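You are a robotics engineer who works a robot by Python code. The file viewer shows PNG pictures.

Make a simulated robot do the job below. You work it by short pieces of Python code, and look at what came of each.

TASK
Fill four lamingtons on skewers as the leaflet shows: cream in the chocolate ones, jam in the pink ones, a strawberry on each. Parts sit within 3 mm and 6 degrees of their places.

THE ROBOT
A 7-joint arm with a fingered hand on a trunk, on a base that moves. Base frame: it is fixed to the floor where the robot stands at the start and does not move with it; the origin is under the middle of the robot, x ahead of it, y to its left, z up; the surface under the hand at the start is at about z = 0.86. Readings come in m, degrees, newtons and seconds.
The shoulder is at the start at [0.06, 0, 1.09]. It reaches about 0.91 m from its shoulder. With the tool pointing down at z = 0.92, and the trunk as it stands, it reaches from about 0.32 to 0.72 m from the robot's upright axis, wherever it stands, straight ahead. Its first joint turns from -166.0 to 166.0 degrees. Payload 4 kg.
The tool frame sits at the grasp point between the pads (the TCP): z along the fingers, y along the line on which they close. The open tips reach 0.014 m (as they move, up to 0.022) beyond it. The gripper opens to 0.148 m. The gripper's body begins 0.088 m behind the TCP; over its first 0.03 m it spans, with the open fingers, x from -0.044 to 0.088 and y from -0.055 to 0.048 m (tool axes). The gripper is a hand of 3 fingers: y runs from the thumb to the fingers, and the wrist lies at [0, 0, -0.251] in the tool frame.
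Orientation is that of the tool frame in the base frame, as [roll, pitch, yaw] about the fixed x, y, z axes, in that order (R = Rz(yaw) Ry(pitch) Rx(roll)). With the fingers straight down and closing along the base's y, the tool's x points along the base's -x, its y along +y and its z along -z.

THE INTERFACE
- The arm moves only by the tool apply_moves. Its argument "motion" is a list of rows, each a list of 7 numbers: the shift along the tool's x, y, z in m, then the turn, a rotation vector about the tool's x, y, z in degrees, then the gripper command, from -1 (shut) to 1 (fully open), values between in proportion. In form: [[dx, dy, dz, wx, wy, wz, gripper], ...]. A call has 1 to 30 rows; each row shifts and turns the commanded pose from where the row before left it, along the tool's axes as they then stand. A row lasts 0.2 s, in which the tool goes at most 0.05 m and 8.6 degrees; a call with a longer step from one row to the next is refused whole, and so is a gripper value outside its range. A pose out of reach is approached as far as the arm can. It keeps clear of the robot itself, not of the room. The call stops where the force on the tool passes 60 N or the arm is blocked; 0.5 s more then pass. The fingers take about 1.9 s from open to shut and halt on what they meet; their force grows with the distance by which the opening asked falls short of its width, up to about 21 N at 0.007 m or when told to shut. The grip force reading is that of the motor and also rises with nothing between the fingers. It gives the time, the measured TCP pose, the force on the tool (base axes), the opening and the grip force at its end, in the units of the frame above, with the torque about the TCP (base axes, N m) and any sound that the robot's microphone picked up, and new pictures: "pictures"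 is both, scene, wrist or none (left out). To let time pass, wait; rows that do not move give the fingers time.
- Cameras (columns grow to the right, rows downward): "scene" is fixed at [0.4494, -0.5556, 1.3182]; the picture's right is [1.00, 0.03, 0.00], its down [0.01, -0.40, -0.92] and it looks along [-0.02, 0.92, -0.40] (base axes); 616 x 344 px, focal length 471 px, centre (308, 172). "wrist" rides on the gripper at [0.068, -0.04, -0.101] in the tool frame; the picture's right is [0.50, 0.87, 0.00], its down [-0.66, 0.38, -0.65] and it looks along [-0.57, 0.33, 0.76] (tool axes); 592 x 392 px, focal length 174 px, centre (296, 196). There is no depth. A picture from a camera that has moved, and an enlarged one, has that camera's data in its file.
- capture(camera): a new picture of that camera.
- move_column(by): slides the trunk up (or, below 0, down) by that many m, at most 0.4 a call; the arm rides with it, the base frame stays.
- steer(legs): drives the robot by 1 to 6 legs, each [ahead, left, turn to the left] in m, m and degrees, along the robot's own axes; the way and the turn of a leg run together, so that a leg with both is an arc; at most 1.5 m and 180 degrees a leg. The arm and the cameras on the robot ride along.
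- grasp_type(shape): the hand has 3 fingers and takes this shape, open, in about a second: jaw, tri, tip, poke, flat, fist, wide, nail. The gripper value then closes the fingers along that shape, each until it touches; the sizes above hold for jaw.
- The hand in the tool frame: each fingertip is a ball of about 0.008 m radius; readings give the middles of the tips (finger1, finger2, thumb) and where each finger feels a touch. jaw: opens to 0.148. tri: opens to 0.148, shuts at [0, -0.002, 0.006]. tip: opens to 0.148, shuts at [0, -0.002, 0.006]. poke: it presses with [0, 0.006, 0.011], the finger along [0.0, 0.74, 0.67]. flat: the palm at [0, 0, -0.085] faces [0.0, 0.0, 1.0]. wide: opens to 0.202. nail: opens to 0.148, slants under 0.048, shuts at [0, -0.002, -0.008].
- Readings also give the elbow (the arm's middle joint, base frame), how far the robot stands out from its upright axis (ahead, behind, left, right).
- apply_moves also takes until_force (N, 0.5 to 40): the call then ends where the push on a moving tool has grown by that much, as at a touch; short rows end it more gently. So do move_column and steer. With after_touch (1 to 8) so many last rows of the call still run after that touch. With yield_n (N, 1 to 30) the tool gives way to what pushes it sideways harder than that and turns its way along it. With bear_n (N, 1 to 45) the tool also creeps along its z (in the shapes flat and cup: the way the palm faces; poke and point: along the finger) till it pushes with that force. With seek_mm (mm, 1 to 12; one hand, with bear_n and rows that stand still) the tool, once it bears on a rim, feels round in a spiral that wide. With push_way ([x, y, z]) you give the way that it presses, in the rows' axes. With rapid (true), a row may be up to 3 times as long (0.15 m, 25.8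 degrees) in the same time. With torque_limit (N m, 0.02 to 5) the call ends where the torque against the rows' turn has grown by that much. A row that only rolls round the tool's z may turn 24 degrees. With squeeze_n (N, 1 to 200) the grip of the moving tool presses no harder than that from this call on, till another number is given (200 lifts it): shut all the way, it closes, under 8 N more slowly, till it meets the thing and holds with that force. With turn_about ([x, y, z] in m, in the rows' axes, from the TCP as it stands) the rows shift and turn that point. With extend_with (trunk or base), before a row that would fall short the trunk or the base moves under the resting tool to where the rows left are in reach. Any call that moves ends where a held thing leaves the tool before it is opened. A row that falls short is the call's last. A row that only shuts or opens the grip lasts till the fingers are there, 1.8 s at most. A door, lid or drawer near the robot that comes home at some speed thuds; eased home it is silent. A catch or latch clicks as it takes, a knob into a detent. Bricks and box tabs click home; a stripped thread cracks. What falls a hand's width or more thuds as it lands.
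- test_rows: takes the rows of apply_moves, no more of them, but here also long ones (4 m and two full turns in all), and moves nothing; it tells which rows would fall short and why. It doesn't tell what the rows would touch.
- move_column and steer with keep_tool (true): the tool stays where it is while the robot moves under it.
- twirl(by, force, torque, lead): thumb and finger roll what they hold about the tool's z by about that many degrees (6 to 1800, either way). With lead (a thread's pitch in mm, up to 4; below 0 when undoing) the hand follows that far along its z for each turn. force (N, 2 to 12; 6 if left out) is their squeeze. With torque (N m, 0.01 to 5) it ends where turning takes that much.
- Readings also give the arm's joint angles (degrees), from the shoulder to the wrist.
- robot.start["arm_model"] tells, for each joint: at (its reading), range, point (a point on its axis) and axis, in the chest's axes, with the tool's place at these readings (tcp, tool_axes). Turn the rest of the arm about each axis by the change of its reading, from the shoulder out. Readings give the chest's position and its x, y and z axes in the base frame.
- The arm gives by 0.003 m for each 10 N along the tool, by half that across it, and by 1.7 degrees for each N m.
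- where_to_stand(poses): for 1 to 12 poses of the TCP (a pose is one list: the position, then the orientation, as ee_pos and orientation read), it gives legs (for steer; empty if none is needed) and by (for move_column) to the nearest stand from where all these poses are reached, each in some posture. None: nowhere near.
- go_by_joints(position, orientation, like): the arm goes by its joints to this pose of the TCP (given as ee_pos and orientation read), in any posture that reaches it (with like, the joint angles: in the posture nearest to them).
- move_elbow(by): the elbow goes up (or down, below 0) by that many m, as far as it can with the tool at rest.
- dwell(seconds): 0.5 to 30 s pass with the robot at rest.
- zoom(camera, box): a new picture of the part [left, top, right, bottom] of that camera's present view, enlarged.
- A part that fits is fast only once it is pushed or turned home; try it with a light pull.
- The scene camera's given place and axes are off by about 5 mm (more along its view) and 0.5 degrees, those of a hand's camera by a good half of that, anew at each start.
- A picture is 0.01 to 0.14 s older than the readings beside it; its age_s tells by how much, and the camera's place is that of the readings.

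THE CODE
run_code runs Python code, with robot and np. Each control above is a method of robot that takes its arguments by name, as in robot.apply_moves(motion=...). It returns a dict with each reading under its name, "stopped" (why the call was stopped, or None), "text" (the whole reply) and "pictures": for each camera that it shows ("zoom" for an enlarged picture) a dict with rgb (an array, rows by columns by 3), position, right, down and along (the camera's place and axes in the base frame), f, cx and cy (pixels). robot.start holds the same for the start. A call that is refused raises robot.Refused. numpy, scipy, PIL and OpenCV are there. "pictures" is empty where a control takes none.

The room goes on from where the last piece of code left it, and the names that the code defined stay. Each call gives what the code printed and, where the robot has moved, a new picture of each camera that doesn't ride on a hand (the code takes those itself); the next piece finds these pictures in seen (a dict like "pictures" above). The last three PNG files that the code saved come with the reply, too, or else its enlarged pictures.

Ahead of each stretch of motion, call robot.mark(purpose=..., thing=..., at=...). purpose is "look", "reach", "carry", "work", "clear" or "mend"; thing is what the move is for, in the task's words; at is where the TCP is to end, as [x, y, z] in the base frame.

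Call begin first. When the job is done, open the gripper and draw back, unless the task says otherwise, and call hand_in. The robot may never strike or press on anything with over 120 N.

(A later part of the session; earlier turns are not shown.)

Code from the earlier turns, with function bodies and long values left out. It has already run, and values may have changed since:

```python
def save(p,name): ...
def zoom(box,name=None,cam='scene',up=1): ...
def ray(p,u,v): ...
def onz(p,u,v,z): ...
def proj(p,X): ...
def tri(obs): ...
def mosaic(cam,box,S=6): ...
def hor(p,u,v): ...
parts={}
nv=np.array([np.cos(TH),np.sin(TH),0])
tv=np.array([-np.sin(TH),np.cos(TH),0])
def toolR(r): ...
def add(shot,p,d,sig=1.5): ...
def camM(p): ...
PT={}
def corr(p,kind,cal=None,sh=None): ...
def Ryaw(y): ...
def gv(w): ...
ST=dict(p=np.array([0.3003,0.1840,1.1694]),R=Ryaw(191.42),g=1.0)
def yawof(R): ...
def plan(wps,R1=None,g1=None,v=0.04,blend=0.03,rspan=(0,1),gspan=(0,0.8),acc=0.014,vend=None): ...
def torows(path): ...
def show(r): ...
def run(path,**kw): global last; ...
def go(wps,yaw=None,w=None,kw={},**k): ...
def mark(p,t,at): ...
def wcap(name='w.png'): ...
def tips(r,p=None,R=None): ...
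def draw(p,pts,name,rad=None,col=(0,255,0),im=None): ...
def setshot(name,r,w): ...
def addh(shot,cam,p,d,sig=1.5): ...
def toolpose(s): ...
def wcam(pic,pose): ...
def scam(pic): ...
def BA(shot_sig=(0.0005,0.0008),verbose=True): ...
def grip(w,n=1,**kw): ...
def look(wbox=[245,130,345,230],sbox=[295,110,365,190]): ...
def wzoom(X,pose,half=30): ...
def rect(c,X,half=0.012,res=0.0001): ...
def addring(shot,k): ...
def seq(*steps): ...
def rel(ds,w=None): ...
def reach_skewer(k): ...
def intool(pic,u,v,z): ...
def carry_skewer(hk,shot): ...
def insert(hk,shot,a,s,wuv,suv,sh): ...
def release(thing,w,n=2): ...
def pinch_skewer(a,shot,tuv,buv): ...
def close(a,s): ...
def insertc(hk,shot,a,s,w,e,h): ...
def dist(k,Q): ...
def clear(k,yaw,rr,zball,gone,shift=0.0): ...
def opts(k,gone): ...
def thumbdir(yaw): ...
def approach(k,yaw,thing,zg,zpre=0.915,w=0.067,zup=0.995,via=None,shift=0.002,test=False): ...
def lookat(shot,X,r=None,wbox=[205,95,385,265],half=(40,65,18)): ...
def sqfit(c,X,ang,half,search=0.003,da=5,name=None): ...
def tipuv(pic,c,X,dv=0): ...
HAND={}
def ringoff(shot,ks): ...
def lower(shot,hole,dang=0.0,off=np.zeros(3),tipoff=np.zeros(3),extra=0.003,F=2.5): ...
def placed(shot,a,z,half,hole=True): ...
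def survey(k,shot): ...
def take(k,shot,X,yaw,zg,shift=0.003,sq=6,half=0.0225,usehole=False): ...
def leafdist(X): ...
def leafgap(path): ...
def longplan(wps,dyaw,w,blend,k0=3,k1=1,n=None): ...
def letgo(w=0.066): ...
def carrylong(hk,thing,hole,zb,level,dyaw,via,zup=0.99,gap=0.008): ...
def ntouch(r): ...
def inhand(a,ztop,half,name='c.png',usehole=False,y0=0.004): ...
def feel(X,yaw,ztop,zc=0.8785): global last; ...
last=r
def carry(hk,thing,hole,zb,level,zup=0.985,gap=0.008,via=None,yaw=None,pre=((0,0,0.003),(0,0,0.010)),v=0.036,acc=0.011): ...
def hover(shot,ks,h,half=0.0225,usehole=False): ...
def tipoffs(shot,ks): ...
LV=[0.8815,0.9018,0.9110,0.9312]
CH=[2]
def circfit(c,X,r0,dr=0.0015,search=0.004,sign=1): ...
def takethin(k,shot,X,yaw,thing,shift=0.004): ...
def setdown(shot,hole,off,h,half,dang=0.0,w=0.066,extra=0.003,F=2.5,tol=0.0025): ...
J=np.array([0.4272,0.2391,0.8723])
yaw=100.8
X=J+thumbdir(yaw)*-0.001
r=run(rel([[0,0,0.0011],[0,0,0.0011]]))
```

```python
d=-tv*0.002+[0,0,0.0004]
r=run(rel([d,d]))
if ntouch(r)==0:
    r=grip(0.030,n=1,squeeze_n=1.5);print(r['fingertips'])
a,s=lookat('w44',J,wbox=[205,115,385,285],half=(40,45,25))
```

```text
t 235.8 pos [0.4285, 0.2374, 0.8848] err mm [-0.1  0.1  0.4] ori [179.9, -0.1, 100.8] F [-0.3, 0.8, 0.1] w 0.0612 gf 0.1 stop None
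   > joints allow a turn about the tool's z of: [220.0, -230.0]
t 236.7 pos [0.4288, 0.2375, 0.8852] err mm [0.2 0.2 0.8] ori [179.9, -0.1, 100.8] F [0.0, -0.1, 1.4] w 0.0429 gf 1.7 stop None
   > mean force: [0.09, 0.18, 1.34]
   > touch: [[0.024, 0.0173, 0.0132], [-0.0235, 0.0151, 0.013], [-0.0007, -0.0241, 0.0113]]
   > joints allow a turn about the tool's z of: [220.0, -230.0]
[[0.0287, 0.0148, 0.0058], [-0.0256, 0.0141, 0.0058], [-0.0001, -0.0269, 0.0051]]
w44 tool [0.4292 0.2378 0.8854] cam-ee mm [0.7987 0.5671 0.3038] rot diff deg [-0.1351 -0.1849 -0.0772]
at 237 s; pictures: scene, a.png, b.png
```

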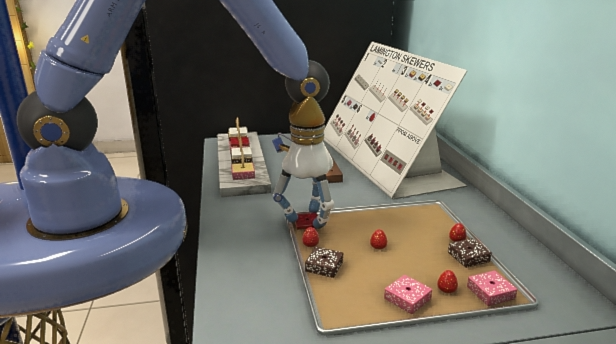

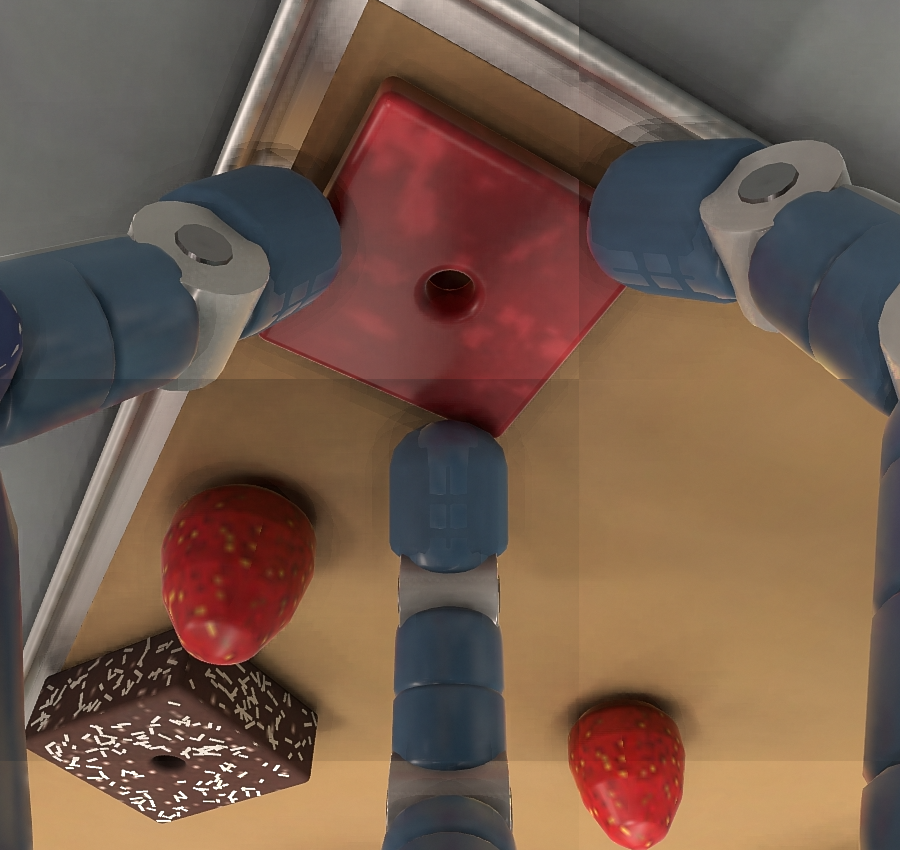

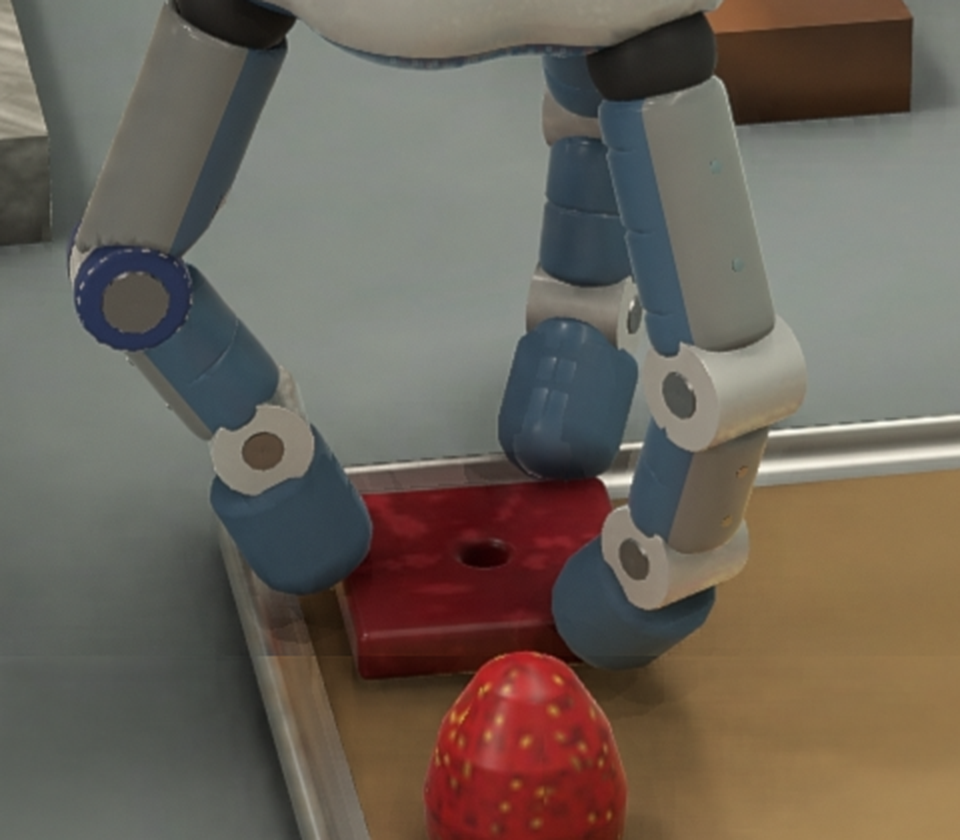

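```python
D=nv*0.023-tv*0.008;mark('work','jam filling',ST['p']+D)
r=run(rel([D*f+[0,0,-0.0008*min(1,3*f)] for f in(0.08,0.25,0.48,0.72,0.92,1.0)]),until_force=6)
a,s=lookat('w45',J+D,wbox=[205,115,385,285],half=(40,45,25))
```

```text
t 238.3 pos [0.4533, 0.2355, 0.8846] err mm [0.6 1.3 1. ] ori [-179.9, -0.2, 100.8] F [-0.7, 0.8, 4.0] w 0.0427 gf 1.2 stop None
   > touch: [[0.0247, 0.0175, 0.0126], [-0.0217, 0.015, 0.013], [-0.0004, -0.0256, 0.0114]]
   > joints allow a turn about the tool's z of: [220.0, -220.0]
w45 tool [0.4531 0.2351 0.8847] cam-ee mm [-0.4843 -0.7028  0.2799] rot diff deg [-0.1149 -0.0611 -0.067 ]
at 238 s; pictures: scene, a.png, b.png
```

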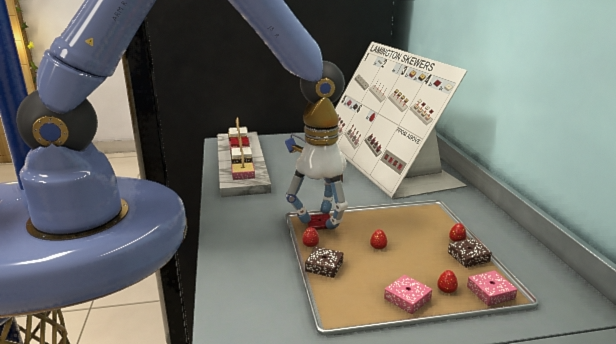

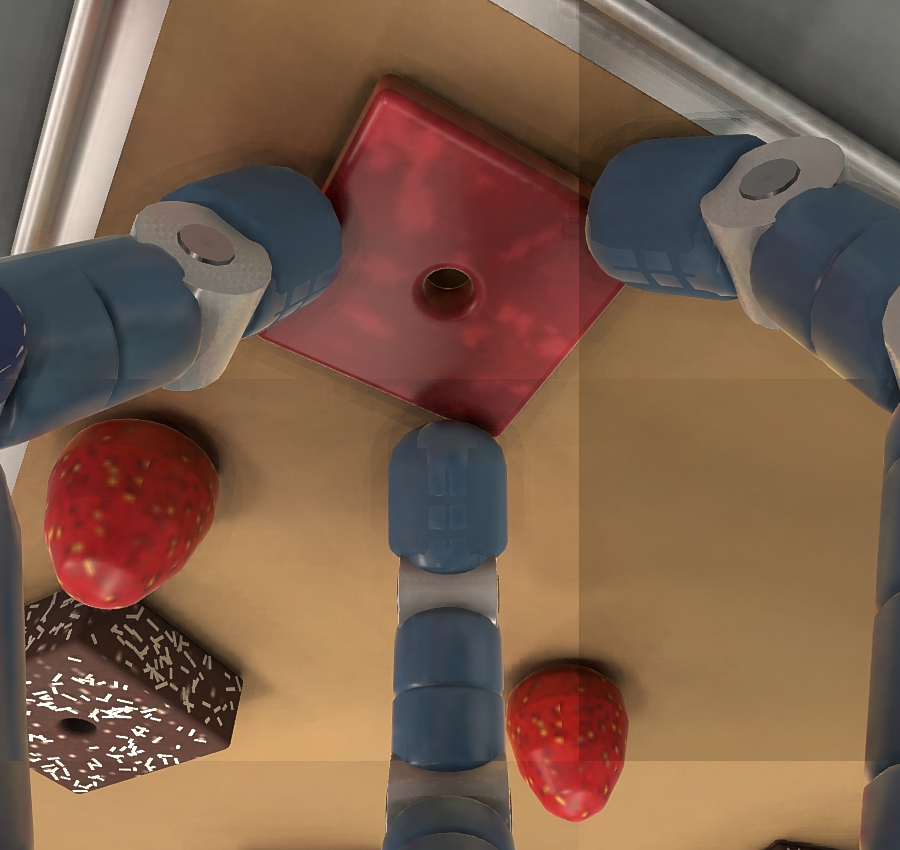

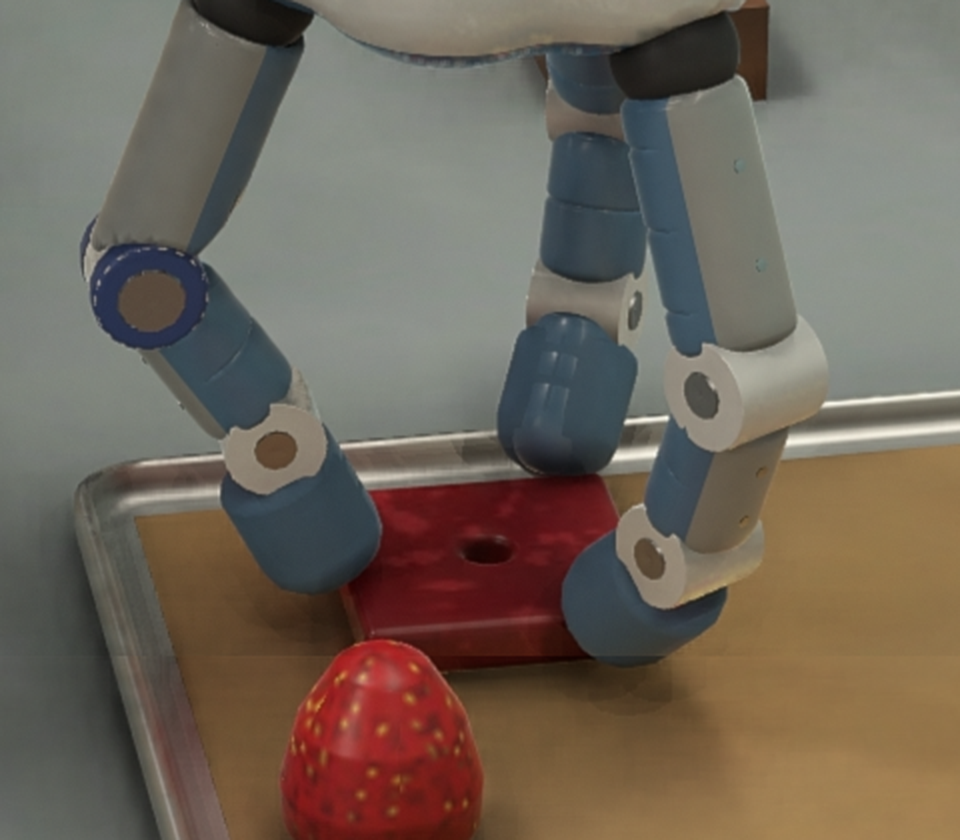

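```python
r=run(seq(lambda:rel([[0,0,0.001]],w=0.062),lambda:rel([[0,0,0]])))
parts['jamA'].update(p=J+D,ang=10.8)
a=mosaic('wrist',[240,105,365,235],S=5);setshot('w46',r,a);cw=wcam(a,'w46')
Xh,rr,sc=circfit(cw,parts['jamA']['p'],0.0043,0.0003,search=0.005);X,ang,s2=sqfit(cw,Xh,10.8,0.0225,search=0.0012,name='c.png');print(Xh,sc,X,ang,s2,X@nv,X@tv)
assert s2>18 and X@tv<0.1405 and X@nv>0.486
Xg=X+thumbdir(ang+90)*0.004;mark('reach','jam filling',[Xg[0],Xg[1],0.878])
hole,ang=takethin('jamA','w46',(X+Xh)/2,ang+90,'jam filling',shift=0.004)
r=carry('h4','jam filling',hole-[0.0006,0],0.0149,LV[1],pre=(),via=nv*0.44+tv*0.22+[0,0,0.985])
hole,ang,off=hover('w47',[],0.009,usehole=True)
```

```text
t 239.9 pos [0.4527, 0.2341, 0.8842] err mm [-0.  -0.1 -0.4] ori [179.9, -0.1, 100.8] F [-0.3, -0.3, 0.3] w 0.0638 gf 0.0 stop None
   > joints allow a turn about the tool's z of: [220.0, -220.0]
w46 tool [0.4529 0.2346 0.8837] cam-ee mm [ 0.4864  1.0875 -0.9764] rot diff deg [ 0.0414  0.0101 -0.155 ]
[0.4509 0.2368 0.8723] 29.601414 [0.4509 0.2368 0.8723] 10.3 25.751316 0.4898392043603326 0.1395513716378521
t 242.1 pos [0.4474, 0.2354, 0.88] err mm [ 0.4 -0.7  0. ] ori [179.8, -0.2, 100.2] F [0.7, 0.5, 1.0] w 0.0618 gf 0.1 stop None
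   > touch: [-, [-0.0358, 0.0178, 0.016], -]
   > joints allow a turn about the tool's z of: [220.0, -230.0]
   > a touch in row 6; it went on from row 10
Traceback (most recent call last):
  File "code86", line 8, in <module>
    hole,ang=takethin('jamA','w46',(X+Xh)/2,ang+90,'jam filling',shift=0.004)
             ~~~~~~~~^^^^^^^^^^^^^^^^^^^^^^^^^^^^^^^^^^^^^^^^^^^^^^^^^^^^^^^^
  File "code77", line 16, in takethin
    r=feel(X,yaw,ST['p'][2]);assert 'a touch in row' in r['text'] and ntouch(r)==0 and r['ee_pos'][2]<0.8825
                                    ^^^^^^^^^^^^^^^^^^^^^^^^^^^^^^^^^^^^^^^^^^^^^^^^^^^^^^^^^^^^^^^^^^^^^^^^
AssertionError
at 242 s; pictures: scene, c.png
```

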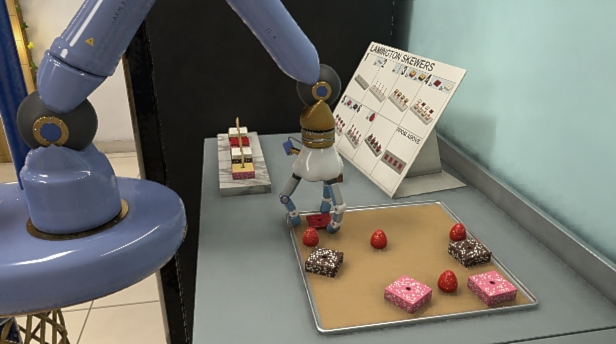

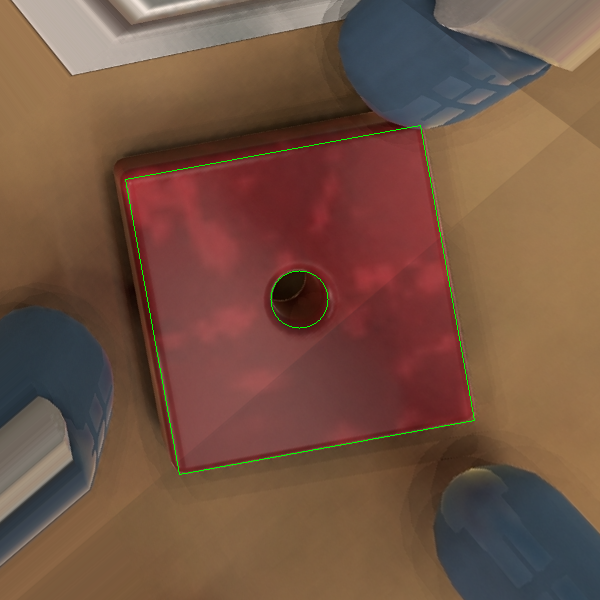

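```python
r=run(rel([[0,0,0.0009],[0,0,0.0009]]));assert ntouch(r)==0
def closethin(shot,depth=0.0055):
    r=grip(0.0,n=1,squeeze_n=2);print(r['fingertips'])
    assert ntouch(r)==3 and all(t[2]<0.010 for t in r['touch']) and r['gripper_force']>1
    r=run(rel([[0,0,-0.002],[0,0,-0.004],[0,0,-depth],[0,0,-depth]]),until_force=14);assert not r['stopped']
    r=run(rel([[0,0,0.002],[0,0,0.0045],[0,0,0.007],[0,0,0.011]]));print(r['fingertips'])
    assert ntouch(r)==3 and not r['stopped'] and all(t[2]<0.0085 for t in r['touch'])
    a=mosaic('wrist',[240,115,365,235],S=5);setshot(shot+'g',r,a);ST['p']=(ST['p']+toolpose(shot+'g')[0])/2
    return inhand(a,0.006,0.0225,usehole=True,y0=0.006)
hole,ang=closethin('w46',0.006)
r=carry('h4','jam filling',hole-[0.0006,0],0.0149,LV[1],pre=(),via=nv*0.44+tv*0.22+[0,0,0.985])
hole,ang,off=hover('w47',[],0.009,usehole=True)
```

```text
t 242.6 pos [0.447, 0.2351, 0.8811] err mm [-0.  -1.   0.2] ori [179.8, -0.2, 100.2] F [0.4, 0.4, 0.5] w 0.0626 gf 0.1 stop None
   > joints allow a turn about the tool's z of: [220.0, -230.0]
t 244.1 pos [0.4471, 0.2351, 0.881] err mm [ 0.1 -1.   0.1] ori [179.8, -0.2, 100.2] F [-0.2, -0.5, -1.2] w 0.0462 gf 2.3 stop None
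   > mean force: [-0.15, -0.23, 0.1]
   > touch: [[0.024, 0.0159, 0.0065], [-0.0229, 0.016, 0.007], [0.0005, -0.0194, 0.0074]]
   > joints allow a turn about the tool's z of: [220.0, -230.0]
[[0.0302, 0.0167, 0.0056], [-0.0289, 0.0162, 0.0067], [0.0008, -0.0262, 0.0052]]
t 245.3 pos [0.4473, 0.2351, 0.8783] err mm [ 0.3 -1.   3.4] ori [179.5, 0.0, 100.1] F [0.4, -0.3, 11.0] w 0.0458 gf 2.9 stop None
   > touch: [[0.0275, 0.0168, 0.0113], [-0.0264, 0.0161, 0.0114], [-0.0001, -0.0241, 0.0097]]
   > joints allow a turn about the tool's z of: [220.0, -230.0]
t 246.5 pos [0.4468, 0.2357, 0.8849] err mm [-0.2 -0.4 -1. ] ori [179.9, -0.1, 100.1] F [-0.4, -0.6, -0.7] w 0.0446 gf 1.7 stop None
   > touch: [[0.024, 0.0159, 0.0069], [-0.0225, 0.0161, 0.007], [-0.0008, -0.0195, 0.0068]]
   > joints allow a turn about the tool's z of: [220.0, -230.0]
[[0.0296, 0.0156, 0.0065], [-0.0307, 0.0157, 0.0056], [-0.0001, -0.026, 0.0059]]
w46g tool [0.4466 0.2361 0.8853] cam-ee mm [-0.4488  0.7683  0.8699] rot diff deg [-0.0766 -0.1788  0.096 ]
in hand: hole [1.6 3. ] r 0.0043 sc 28 square [2.2 2.7] ang 0.0 sc 23
t 250.5 pos [0.2801, 0.4204, 0.9666] err mm [-0.2  0.9 -1.5] ori [180.0, 0.1, -167.7] F [0.1, 0.2, 0.8] w 0.0444 gf 1.8 stop None
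   > touch: [[0.0243, 0.016, 0.0074], [-0.0223, 0.0169, 0.0067], [-0.0006, -0.019, 0.0075]]
   > joints allow a turn about the tool's z of: [230.0, -180.0]
w47 tool [0.2806 0.4209 0.9677] cam-ee mm [1.0089 1.0157 2.2242] rot diff deg [0.0971 0.0795 0.0133]
in hand: hole [2.4 3. ] r 0.0045 sc 25 square [3.  2.7] ang -0.5 sc 27
at 250 s; pictures: scene, a.png, b.png, c.png
```

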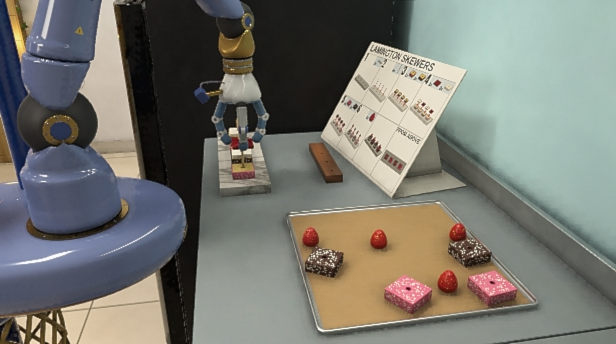

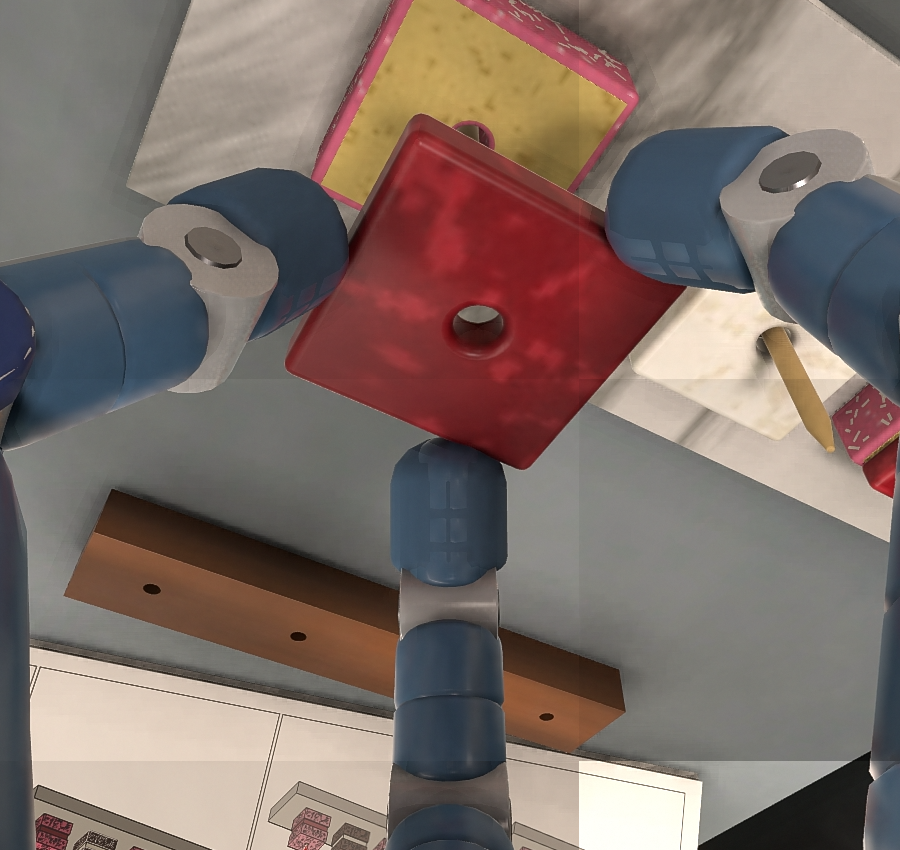

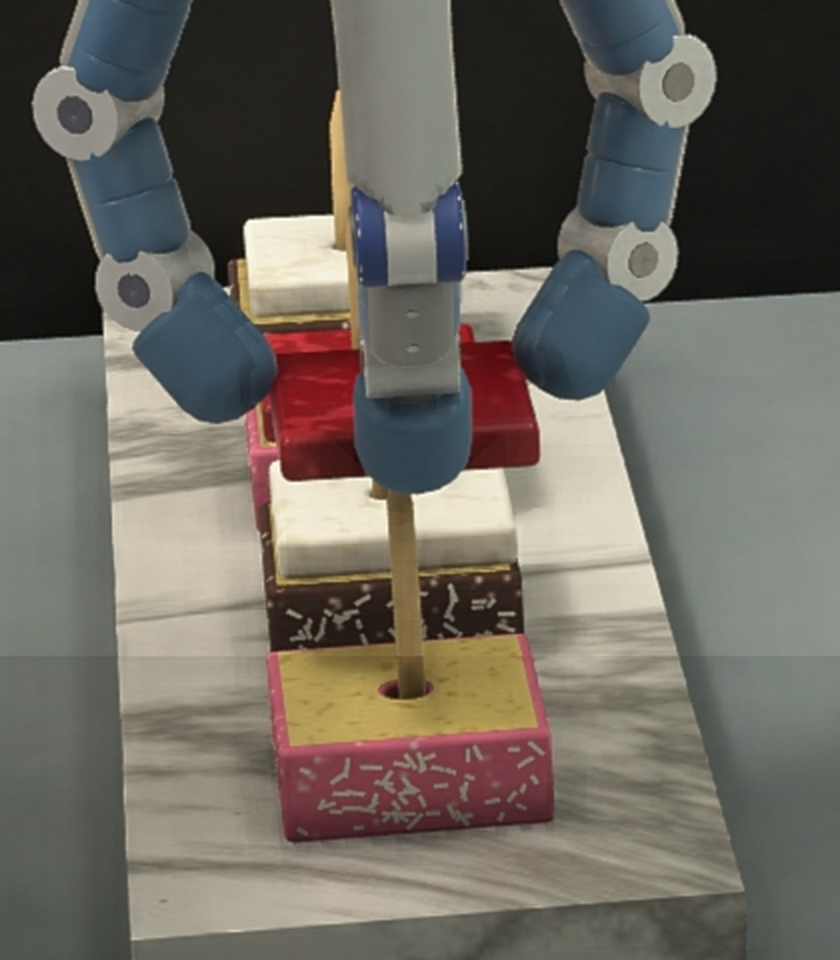

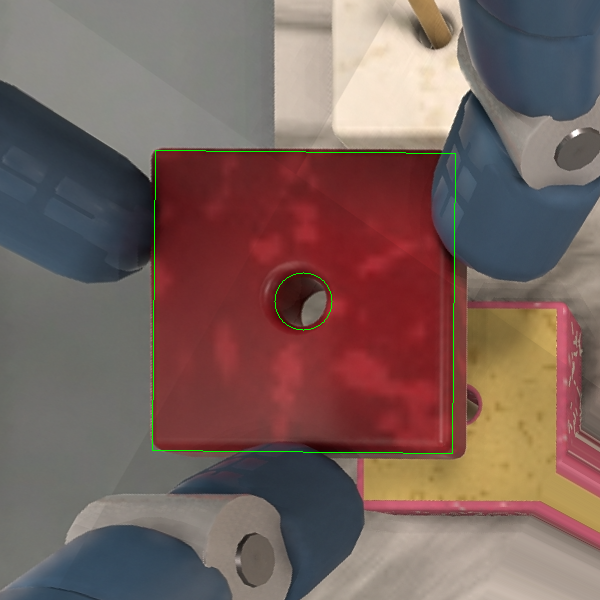

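```python
setdown('w47',np.array([0.0018,0.0032]),np.array([-0.0003,0,0]),0.009,0.0225,w=0.060,extra=0.002,dang=-0.3)
parts['ctB'].update(p=np.array([0.7015,0.1275,0.8822]),ang=20.5)
g=['cbA','cbB','pbA','pbB','crB','jamB','crA','jamA']
def opts2(k,gone,rr=0.0405,zb=0.0125):
    o=parts[k]
    for y in sorted((o['ang']+np.arange(4)*90)%360):
        print('  ',k,'yaw %.1f'%y,*['| shift %d: gap %.1f (%s) edge %.1f'%(s*1000,c[0][0]*1000,c[0][1],c[1]*1000) for s in(0,0.004,0.008) for c in [clear(k,y,rr,zb,gone,s)]])
opts2('ctA',g);opts2('ptA',g);opts2('ctB',g+['ptA']);opts2('ptB',g+['ctB','ptA'])
```

```text
shift mm [ 0.5294 -1.1958] final z 0.9167000000000001
t 254.1 pos [0.282, 0.4187, 0.9155] err mm [0. 0. 0.] ori [180.0, -0.1, -168.2] F [-0.9, 0.0, 1.5] w 0.0442 gf 1.5 stop stopped in row 15: the force on the tool changed by as much as was asked; the commanded pose now lies on the row's line, as far along as the tool got
   > touch: [[0.0244, 0.0172, 0.0071], [-0.0231, 0.0153, 0.0066], [0.0, -0.0185, 0.007]]
   > joints allow a turn about the tool's z of: [280.0, -180.0]
   > stopped in row 15: the force on the tool changed by as much as was asked; the commanded pose now lies on the row's line, as far along as the tool got
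underside above its level, mm: -1.2000000000000899
w47d tool [0.2812 0.419  0.9167] cam-ee mm [-1.6867  0.5469  2.461 ] rot diff deg [ 0.0997 -0.2617  0.0425]
placed: off mm [-0.6 -0.9] angle off 1.0 score 26
t 255.6 pos [0.2821, 0.4189, 0.9151] err mm [ 0.1  0.2 -0.4] ori [-180.0, 0.2, -168.3] F [-0.5, -0.5, 0.0] w 0.0606 gf 0.1 stop None
   > mean force: [0.12, -0.17, 0.37]
   > joints allow a turn about the tool's z of: [280.0, -180.0]
   ctA yaw 70.4 | shift 0: gap 30.8 (s1) edge -4.5 | shift 4: gap 30.8 (s1) edge -7.9 | shift 8: gap 30.9 (s1) edge -11.3
   ctA yaw 160.4 | shift 0: gap 6.1 (s1) edge 9.0 | shift 4: gap 9.9 (s1) edge 6.9 | shift 8: gap 13.7 (s1) edge 4.8
   ctA yaw 250.4 | shift 0: gap -0.5 (s1) edge -5.4 | shift 4: gap 2.5 (s1) edge -2.0 | shift 8: gap 5.7 (s1) edge 1.4
   ctA yaw 340.4 | shift 0: gap 20.8 (s1) edge -10.4 | shift 4: gap 20.4 (s1) edge -8.3 | shift 8: gap 20.1 (s1) edge -6.2
   ptA yaw 45.6 | shift 0: gap -3.9 (s4) edge 3.0 | shift 4: gap -3.1 (s4) edge 6.3 | shift 8: gap -1.9 (s4) edge 9.6
   ptA yaw 135.6 | shift 0: gap 16.3 (s4) edge 16.8 | shift 4: gap 20.0 (s4) edge 14.6 | shift 8: gap 23.7 (s4) edge 12.4
   ptA yaw 225.6 | shift 0: gap 30.1 (s4) edge 5.6 | shift 4: gap 26.7 (s4) edge 2.3 | shift 8: gap 23.2 (s4) edge -1.0
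   ptA yaw 315.6 | shift 0: gap 5.6 (s4) edge -1.1 | shift 4: gap 4.1 (s4) edge 1.1 | shift 8: gap 3.1 (s4) edge 3.4
   ctB yaw 20.5 | shift 0: gap -7.2 (s3) edge -2.6 | shift 4: gap -8.0 (s3) edge -2.0 | shift 8: gap -8.2 (s3) edge -1.4
   ctB yaw 110.5 | shift 0: gap -10.0 (s3) edge 9.8 | shift 4: gap -10.0 (s3) edge 13.7 | shift 8: gap -10.0 (s3) edge 17.7
   ctB yaw 200.5 | shift 0: gap 7.5 (ptB) edge 3.5 | shift 4: gap 4.3 (ptB) edge 2.9 | shift 8: gap 1.1 (ptB) edge 2.3
   ctB yaw 290.5 | shift 0: gap 13.5 (ptB) edge -4.9 | shift 4: gap 12.8 (s3) edge -8.9 | shift 8: gap 9.3 (s3) edge -12.9
   ptB yaw 20.7 | shift 0: gap 29.7 (s4) edge 4.6 | shift 4: gap 26.0 (s4) edge 8.6 | shift 8: gap 22.4 (s4) edge 10.6
   ptB yaw 110.7 | shift 0: gap 6.2 (s4) edge -1.5 | shift 4: gap 5.5 (s4) edge -2.1 | shift 8: gap 5.2 (s4) edge -2.7
   ptB yaw 200.7 | shift 0: gap -8.8 (s4) edge -10.0 | shift 4: gap -6.9 (s4) edge -13.9 | shift 8: gap -5.1 (s4) edge -17.9
   ptB yaw 290.7 | shift 0: gap 8.7 (s4) edge -7.7 | shift 4: gap 12.4 (s4) edge -7.1 | shift 8: gap 16.2 (s4) edge -6.5
at 256 s; pictures: scene, d.png
```

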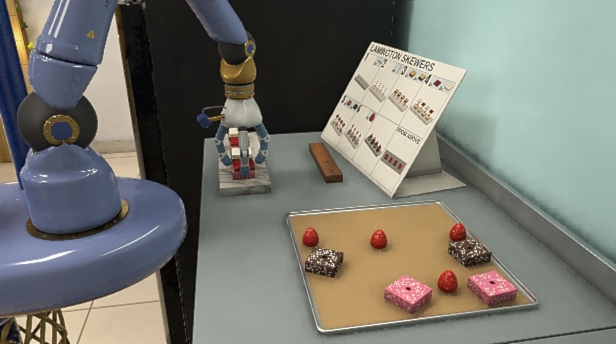

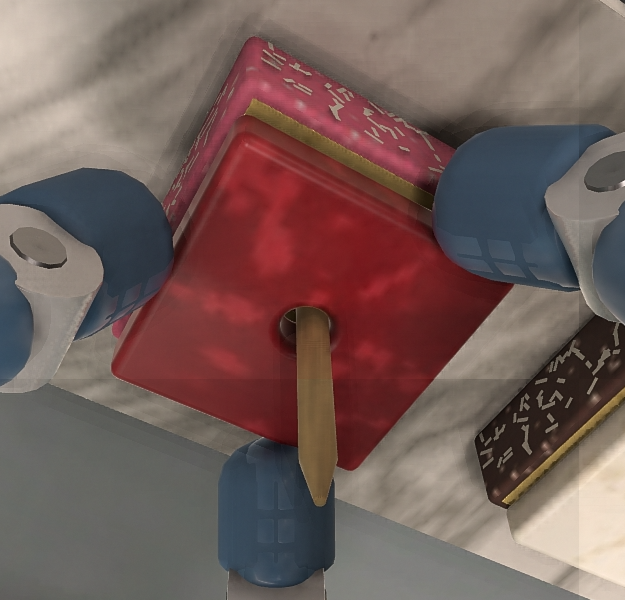

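```python
CH[0]=0
for k in('ctA','ctB','ptA','ptB'): parts[k]['p'][2]=0.8828
r=approach('ctA',160.4,'chocolate top',0.8825,zpre=0.918,w=0.066,zup=0.985,via=nv*0.42+tv*0.22+[0,0,0.985],shift=0.003)
Xh,ang=survey('ctA','w48')
```

```text
15 every row is in reach
fingertips at the last pose, as now bent (base frame): [[0.433, 0.12, 0.913], [0.495, 0.098, 0.913], [0.444, 0.055, 0.913]]
t 259.1 pos [0.4575, 0.0903, 0.9185] err mm [-0.5 -1.3  0.5] ori [180.0, 0.3, 160.1] F [-0.2, -0.1, -0.1] w 0.0661 gf 0.1 stop None
   > joints allow a turn about the tool's z of: [300.0, -150.0]
[[0.0348, 0.0206, 0.0059], [-0.0349, 0.0212, 0.0057], [0.0002, -0.0417, 0.0063]] [18.0, 25.0, -1.7, 112.2, 1.1, 42.5, -79.1]
w48 tool [0.4579 0.0901 0.9188] cam-ee mm [ 0.8327 -0.3033  0.5305] rot diff deg [-0.0024 -0.1035  0.0777]
hole [0.4586 0.0942 0.8828] d mm [-0.4 -0.2] r 0.0038 sc 30 | square [0.6 0.3] ang -20.1 was -19.6 sc 24
at 259 s; pictures: scene, a.png, b.png, c.png
```

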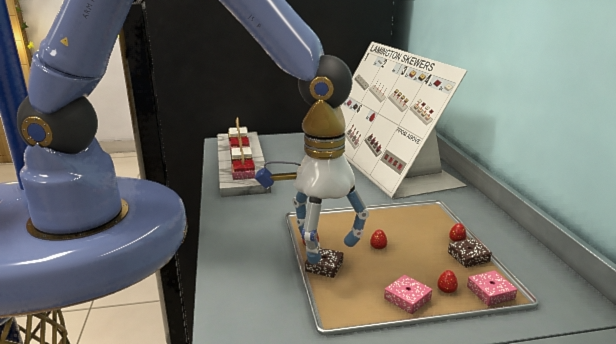

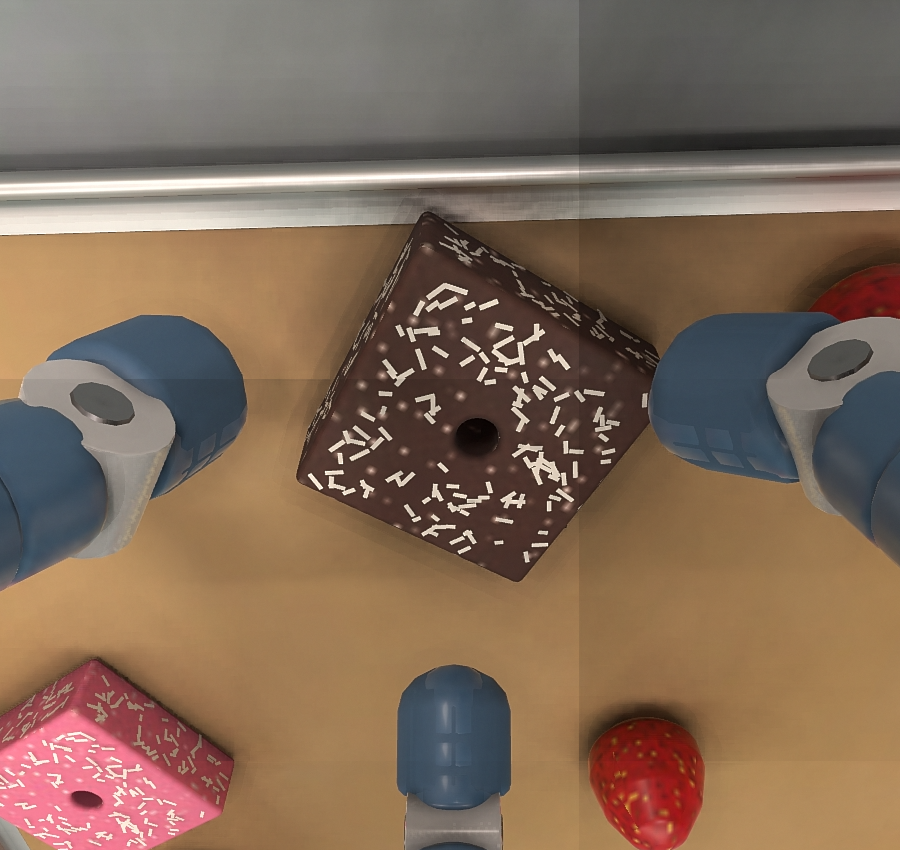

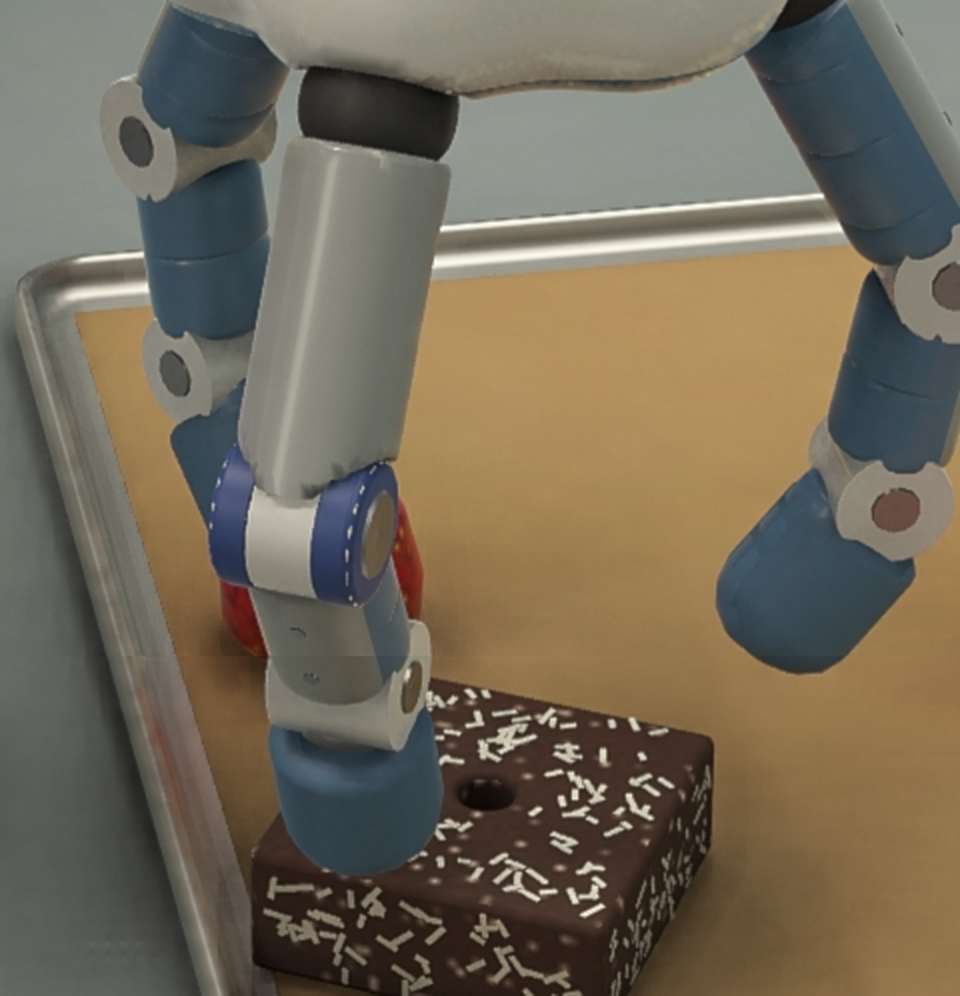

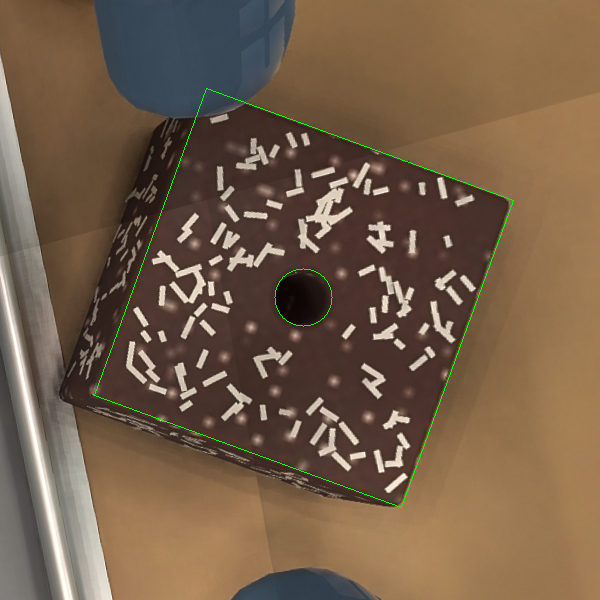

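```python
ZP=0.8647
hole,zb=take('ctA','w48',Xh+[0.0005,0.0002,0],159.9,0.8825,shift=0.003,sq=5,half=0.0245,usehole=True)
r=carry('h1','chocolate top',hole+[0,0.0008],zb,LV[2],via=nv*0.46+tv*0.28+[0,0,0.988])
def hover(shot,ks,h,half=0.0225,usehole=False):
    a,s=lookat(shot,PT[HAND['hk']],wbox=[205,115,385,285],half=(35,65,15))
    hole,ang=inhand(a,HAND['zb']-h,half,usehole=usehole,y0=HAND['hole'][1]);off=tipoffs(shot,ks);return hole,ang,off
hole,ang,off=hover('w49',[('h2',LV[2]-0.0005,0.0225),('h3',LV[2]-0.0005,0.0225)],0.019,half=0.0245,usehole=True)
```

```text
t 261.0 pos [0.4582, 0.0915, 0.8833] err mm [ 0.1 -0.1  0.8] ori [180.0, 0.1, 159.8] F [-0.4, -0.3, -0.4] w 0.0661 gf 0.1 stop None
   > joints allow a turn about the tool's z of: [300.0, -150.0]
t 262.5 pos [0.4581, 0.0914, 0.8834] err mm [-0.  -0.2  0.9] ori [180.0, 0.1, 159.8] F [0.0, -0.1, -0.6] w 0.0433 gf 0.0 stop None
   > mean force: [-0.02, 0.09, -0.09]
   > touch: [-, -, [-0.0002, -0.0141, 0.0058]]
   > joints allow a turn about the tool's z of: [300.0, -150.0]
Traceback (most recent call last):
  File "code90", line 3, in <module>
    hole,zb=take('ctA','w48',Xh+[0.0005,0.0002,0],159.9,0.8825,shift=0.003,sq=5,half=0.0245,usehole=True)
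            ~~~~^^^^^^^^^^^^^^^^^^^^^^^^^^^^^^^^^^^^^^^^^^^^^^^^^^^^^^^^^^^^^^^^^^^^^^^^^^^^^^^^^^^^^^^^^
  File "code54", line 14, in take
    r=grip(0.0,n=1,squeeze_n=sq);assert 'touch' in r and len(r['touch'])==3 and all(t is not None for t in r['touch'])
                                        ^^^^^^^^^^^^^^^^^^^^^^^^^^^^^^^^^^^^^^^^^^^^^^^^^^^^^^^^^^^^^^^^^^^^^^^^^^^^^^
AssertionError
at 262 s; pictures: scene
```

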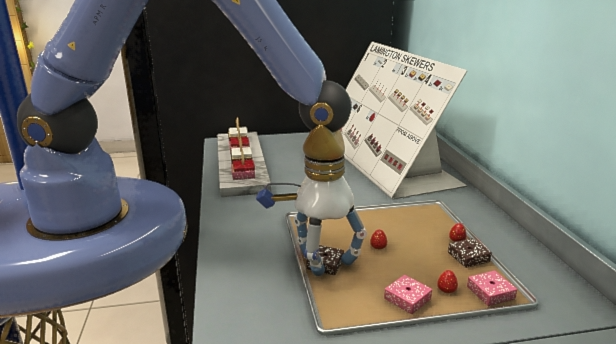

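```python
print(last['fingertips'])
a,s=lookat('w49',parts['ctA']['p'],wbox=[205,115,385,285],half=(40,45,25))
hole,ang=inhand(a,0.0,0.0245,usehole=True,y0=0.010)
```

```text
[[0.0332, 0.0189, 0.0061], [-0.0314, 0.0186, 0.0056], [-0.0006, -0.0222, 0.0063]]
w49 tool [0.458  0.0921 0.8836] cam-ee mm [-0.2454  1.4726  0.3483] rot diff deg [-0.0109 -0.1904  0.0374]
in hand: hole [1.6 8.8] r 0.0038 sc 26 square [1.9 8.5] ang -1.0 sc 23
at 262 s; pictures: a.png, b.png, c.png
```

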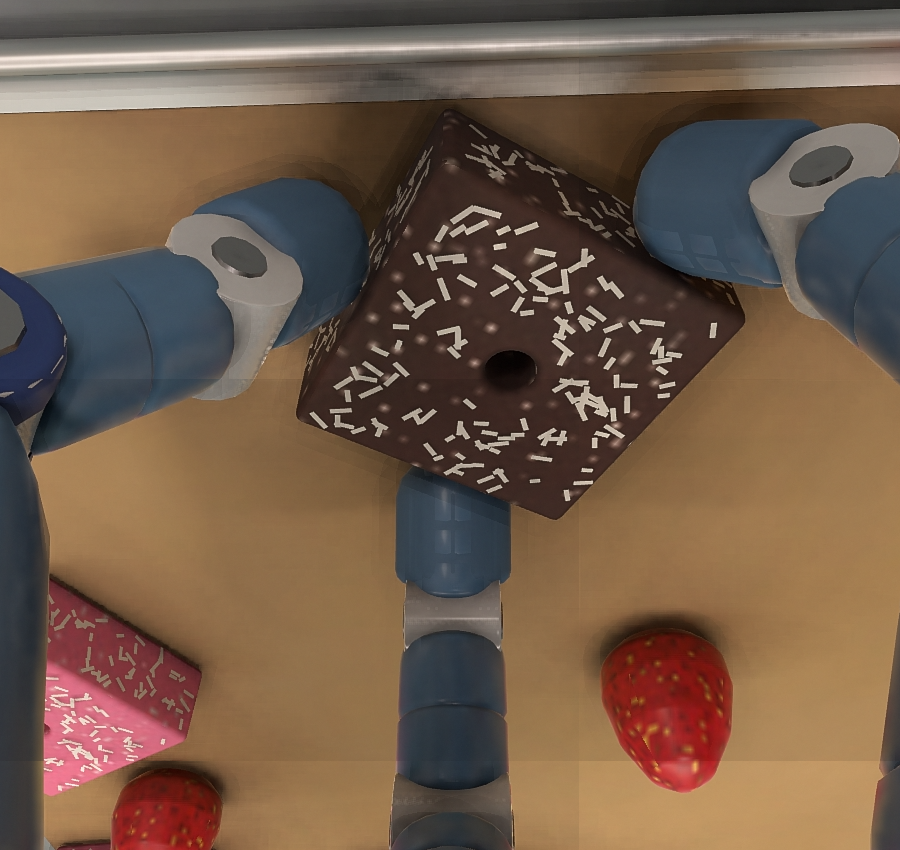

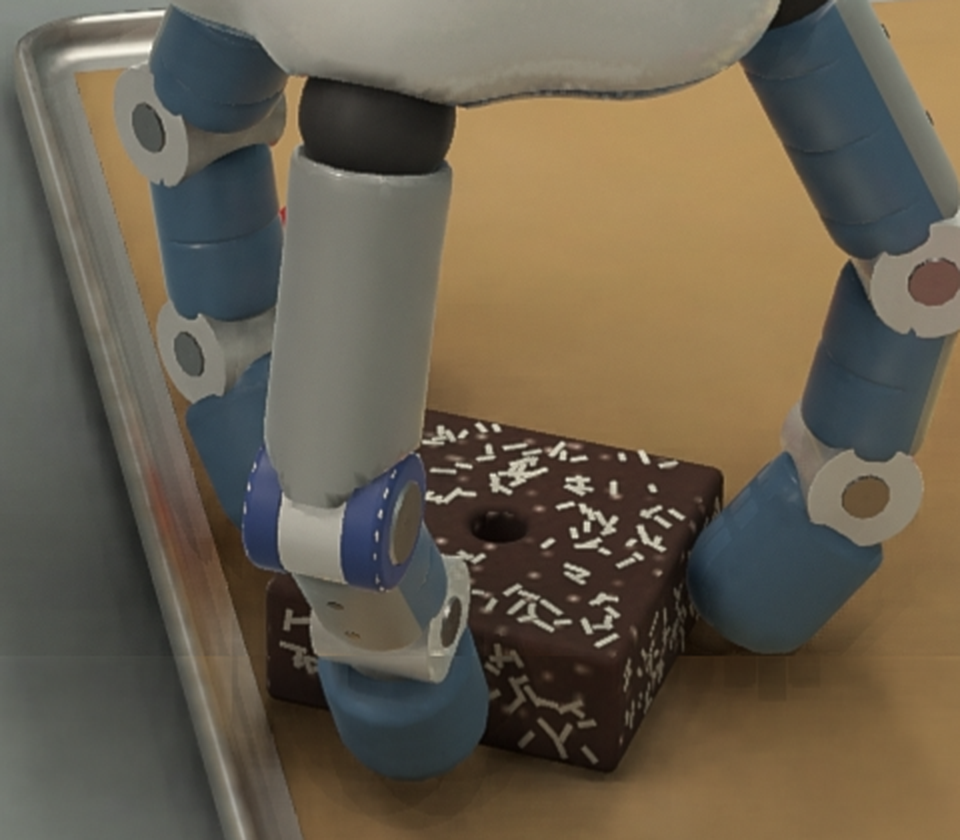

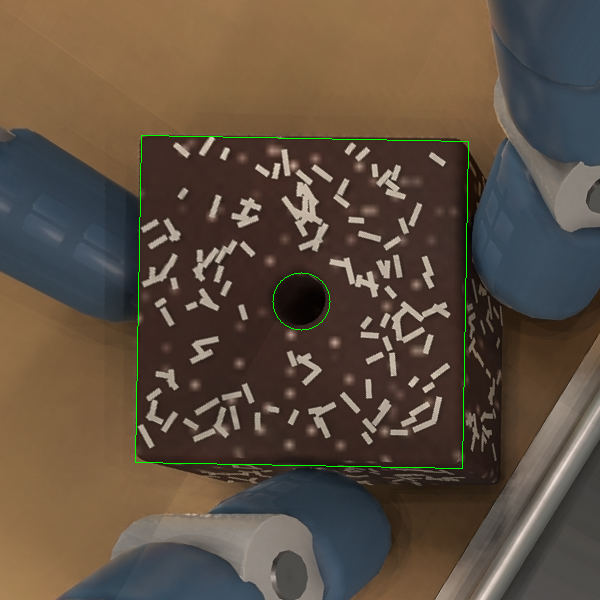

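```python
mark('mend','chocolate top',ST['p'])
d=-thumbdir(159.9)*0.002
r=run(rel([[0,0,0]],w=0.068));r=run(rel([d]))
r=grip(0.0,n=1,squeeze_n=8);print(r['fingertips'])
a,s=lookat('w50',parts['ctA']['p'],wbox=[205,115,385,285],half=(40,45,25))
hole,ang=inhand(a,0.0,0.0245,usehole=True,y0=0.010)
```

```text
t 263.2 pos [0.4581, 0.0915, 0.8834] err mm [-0.  -0.1  0.9] ori [180.0, 0.1, 159.8] F [-0.2, -0.6, 0.3] w 0.0674 gf 0.0 stop None
   > mean force: [-0.06, -0.08, -0.16]
   > joints allow a turn about the tool's z of: [300.0, -150.0]
t 263.7 pos [0.4575, 0.0948, 0.8818] err mm [-1.3  1.3 -0.7] ori [180.0, 0.1, 159.8] F [0.1, 0.2, -0.1] w 0.0674 gf 0.0 stop None
   > joints allow a turn about the tool's z of: [300.0, -150.0]
t 265.7 pos [0.4575, 0.0946, 0.8818] err mm [-1.3  1.1 -0.7] ori [180.0, 0.1, 159.8] F [0.0, -0.6, 0.5] w 0.0422 gf 8.3 stop None
   > mean force: [0.18, 0.15, 0.13]
   > touch: [[0.0256, 0.0168, 0.0056], [-0.0229, 0.0164, 0.0059], [0.0, -0.0142, 0.0051]]
   > joints allow a turn about the tool's z of: [300.0, -150.0]
[[0.0309, 0.0172, 0.0045], [-0.0303, 0.0167, 0.0063], [-0.0008, -0.0206, 0.0042]]
w50 tool [0.4581 0.0948 0.8818] cam-ee mm [1.2163 0.4712 0.0829] rot diff deg [-0.1142 -0.2586  0.0219]
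in hand: hole [ 1.2 10. ] r 0.0038 sc 21 square [1.2 9.7] ang 0.0 sc 24
at 266 s; pictures: scene, a.png, b.png, c.png
```

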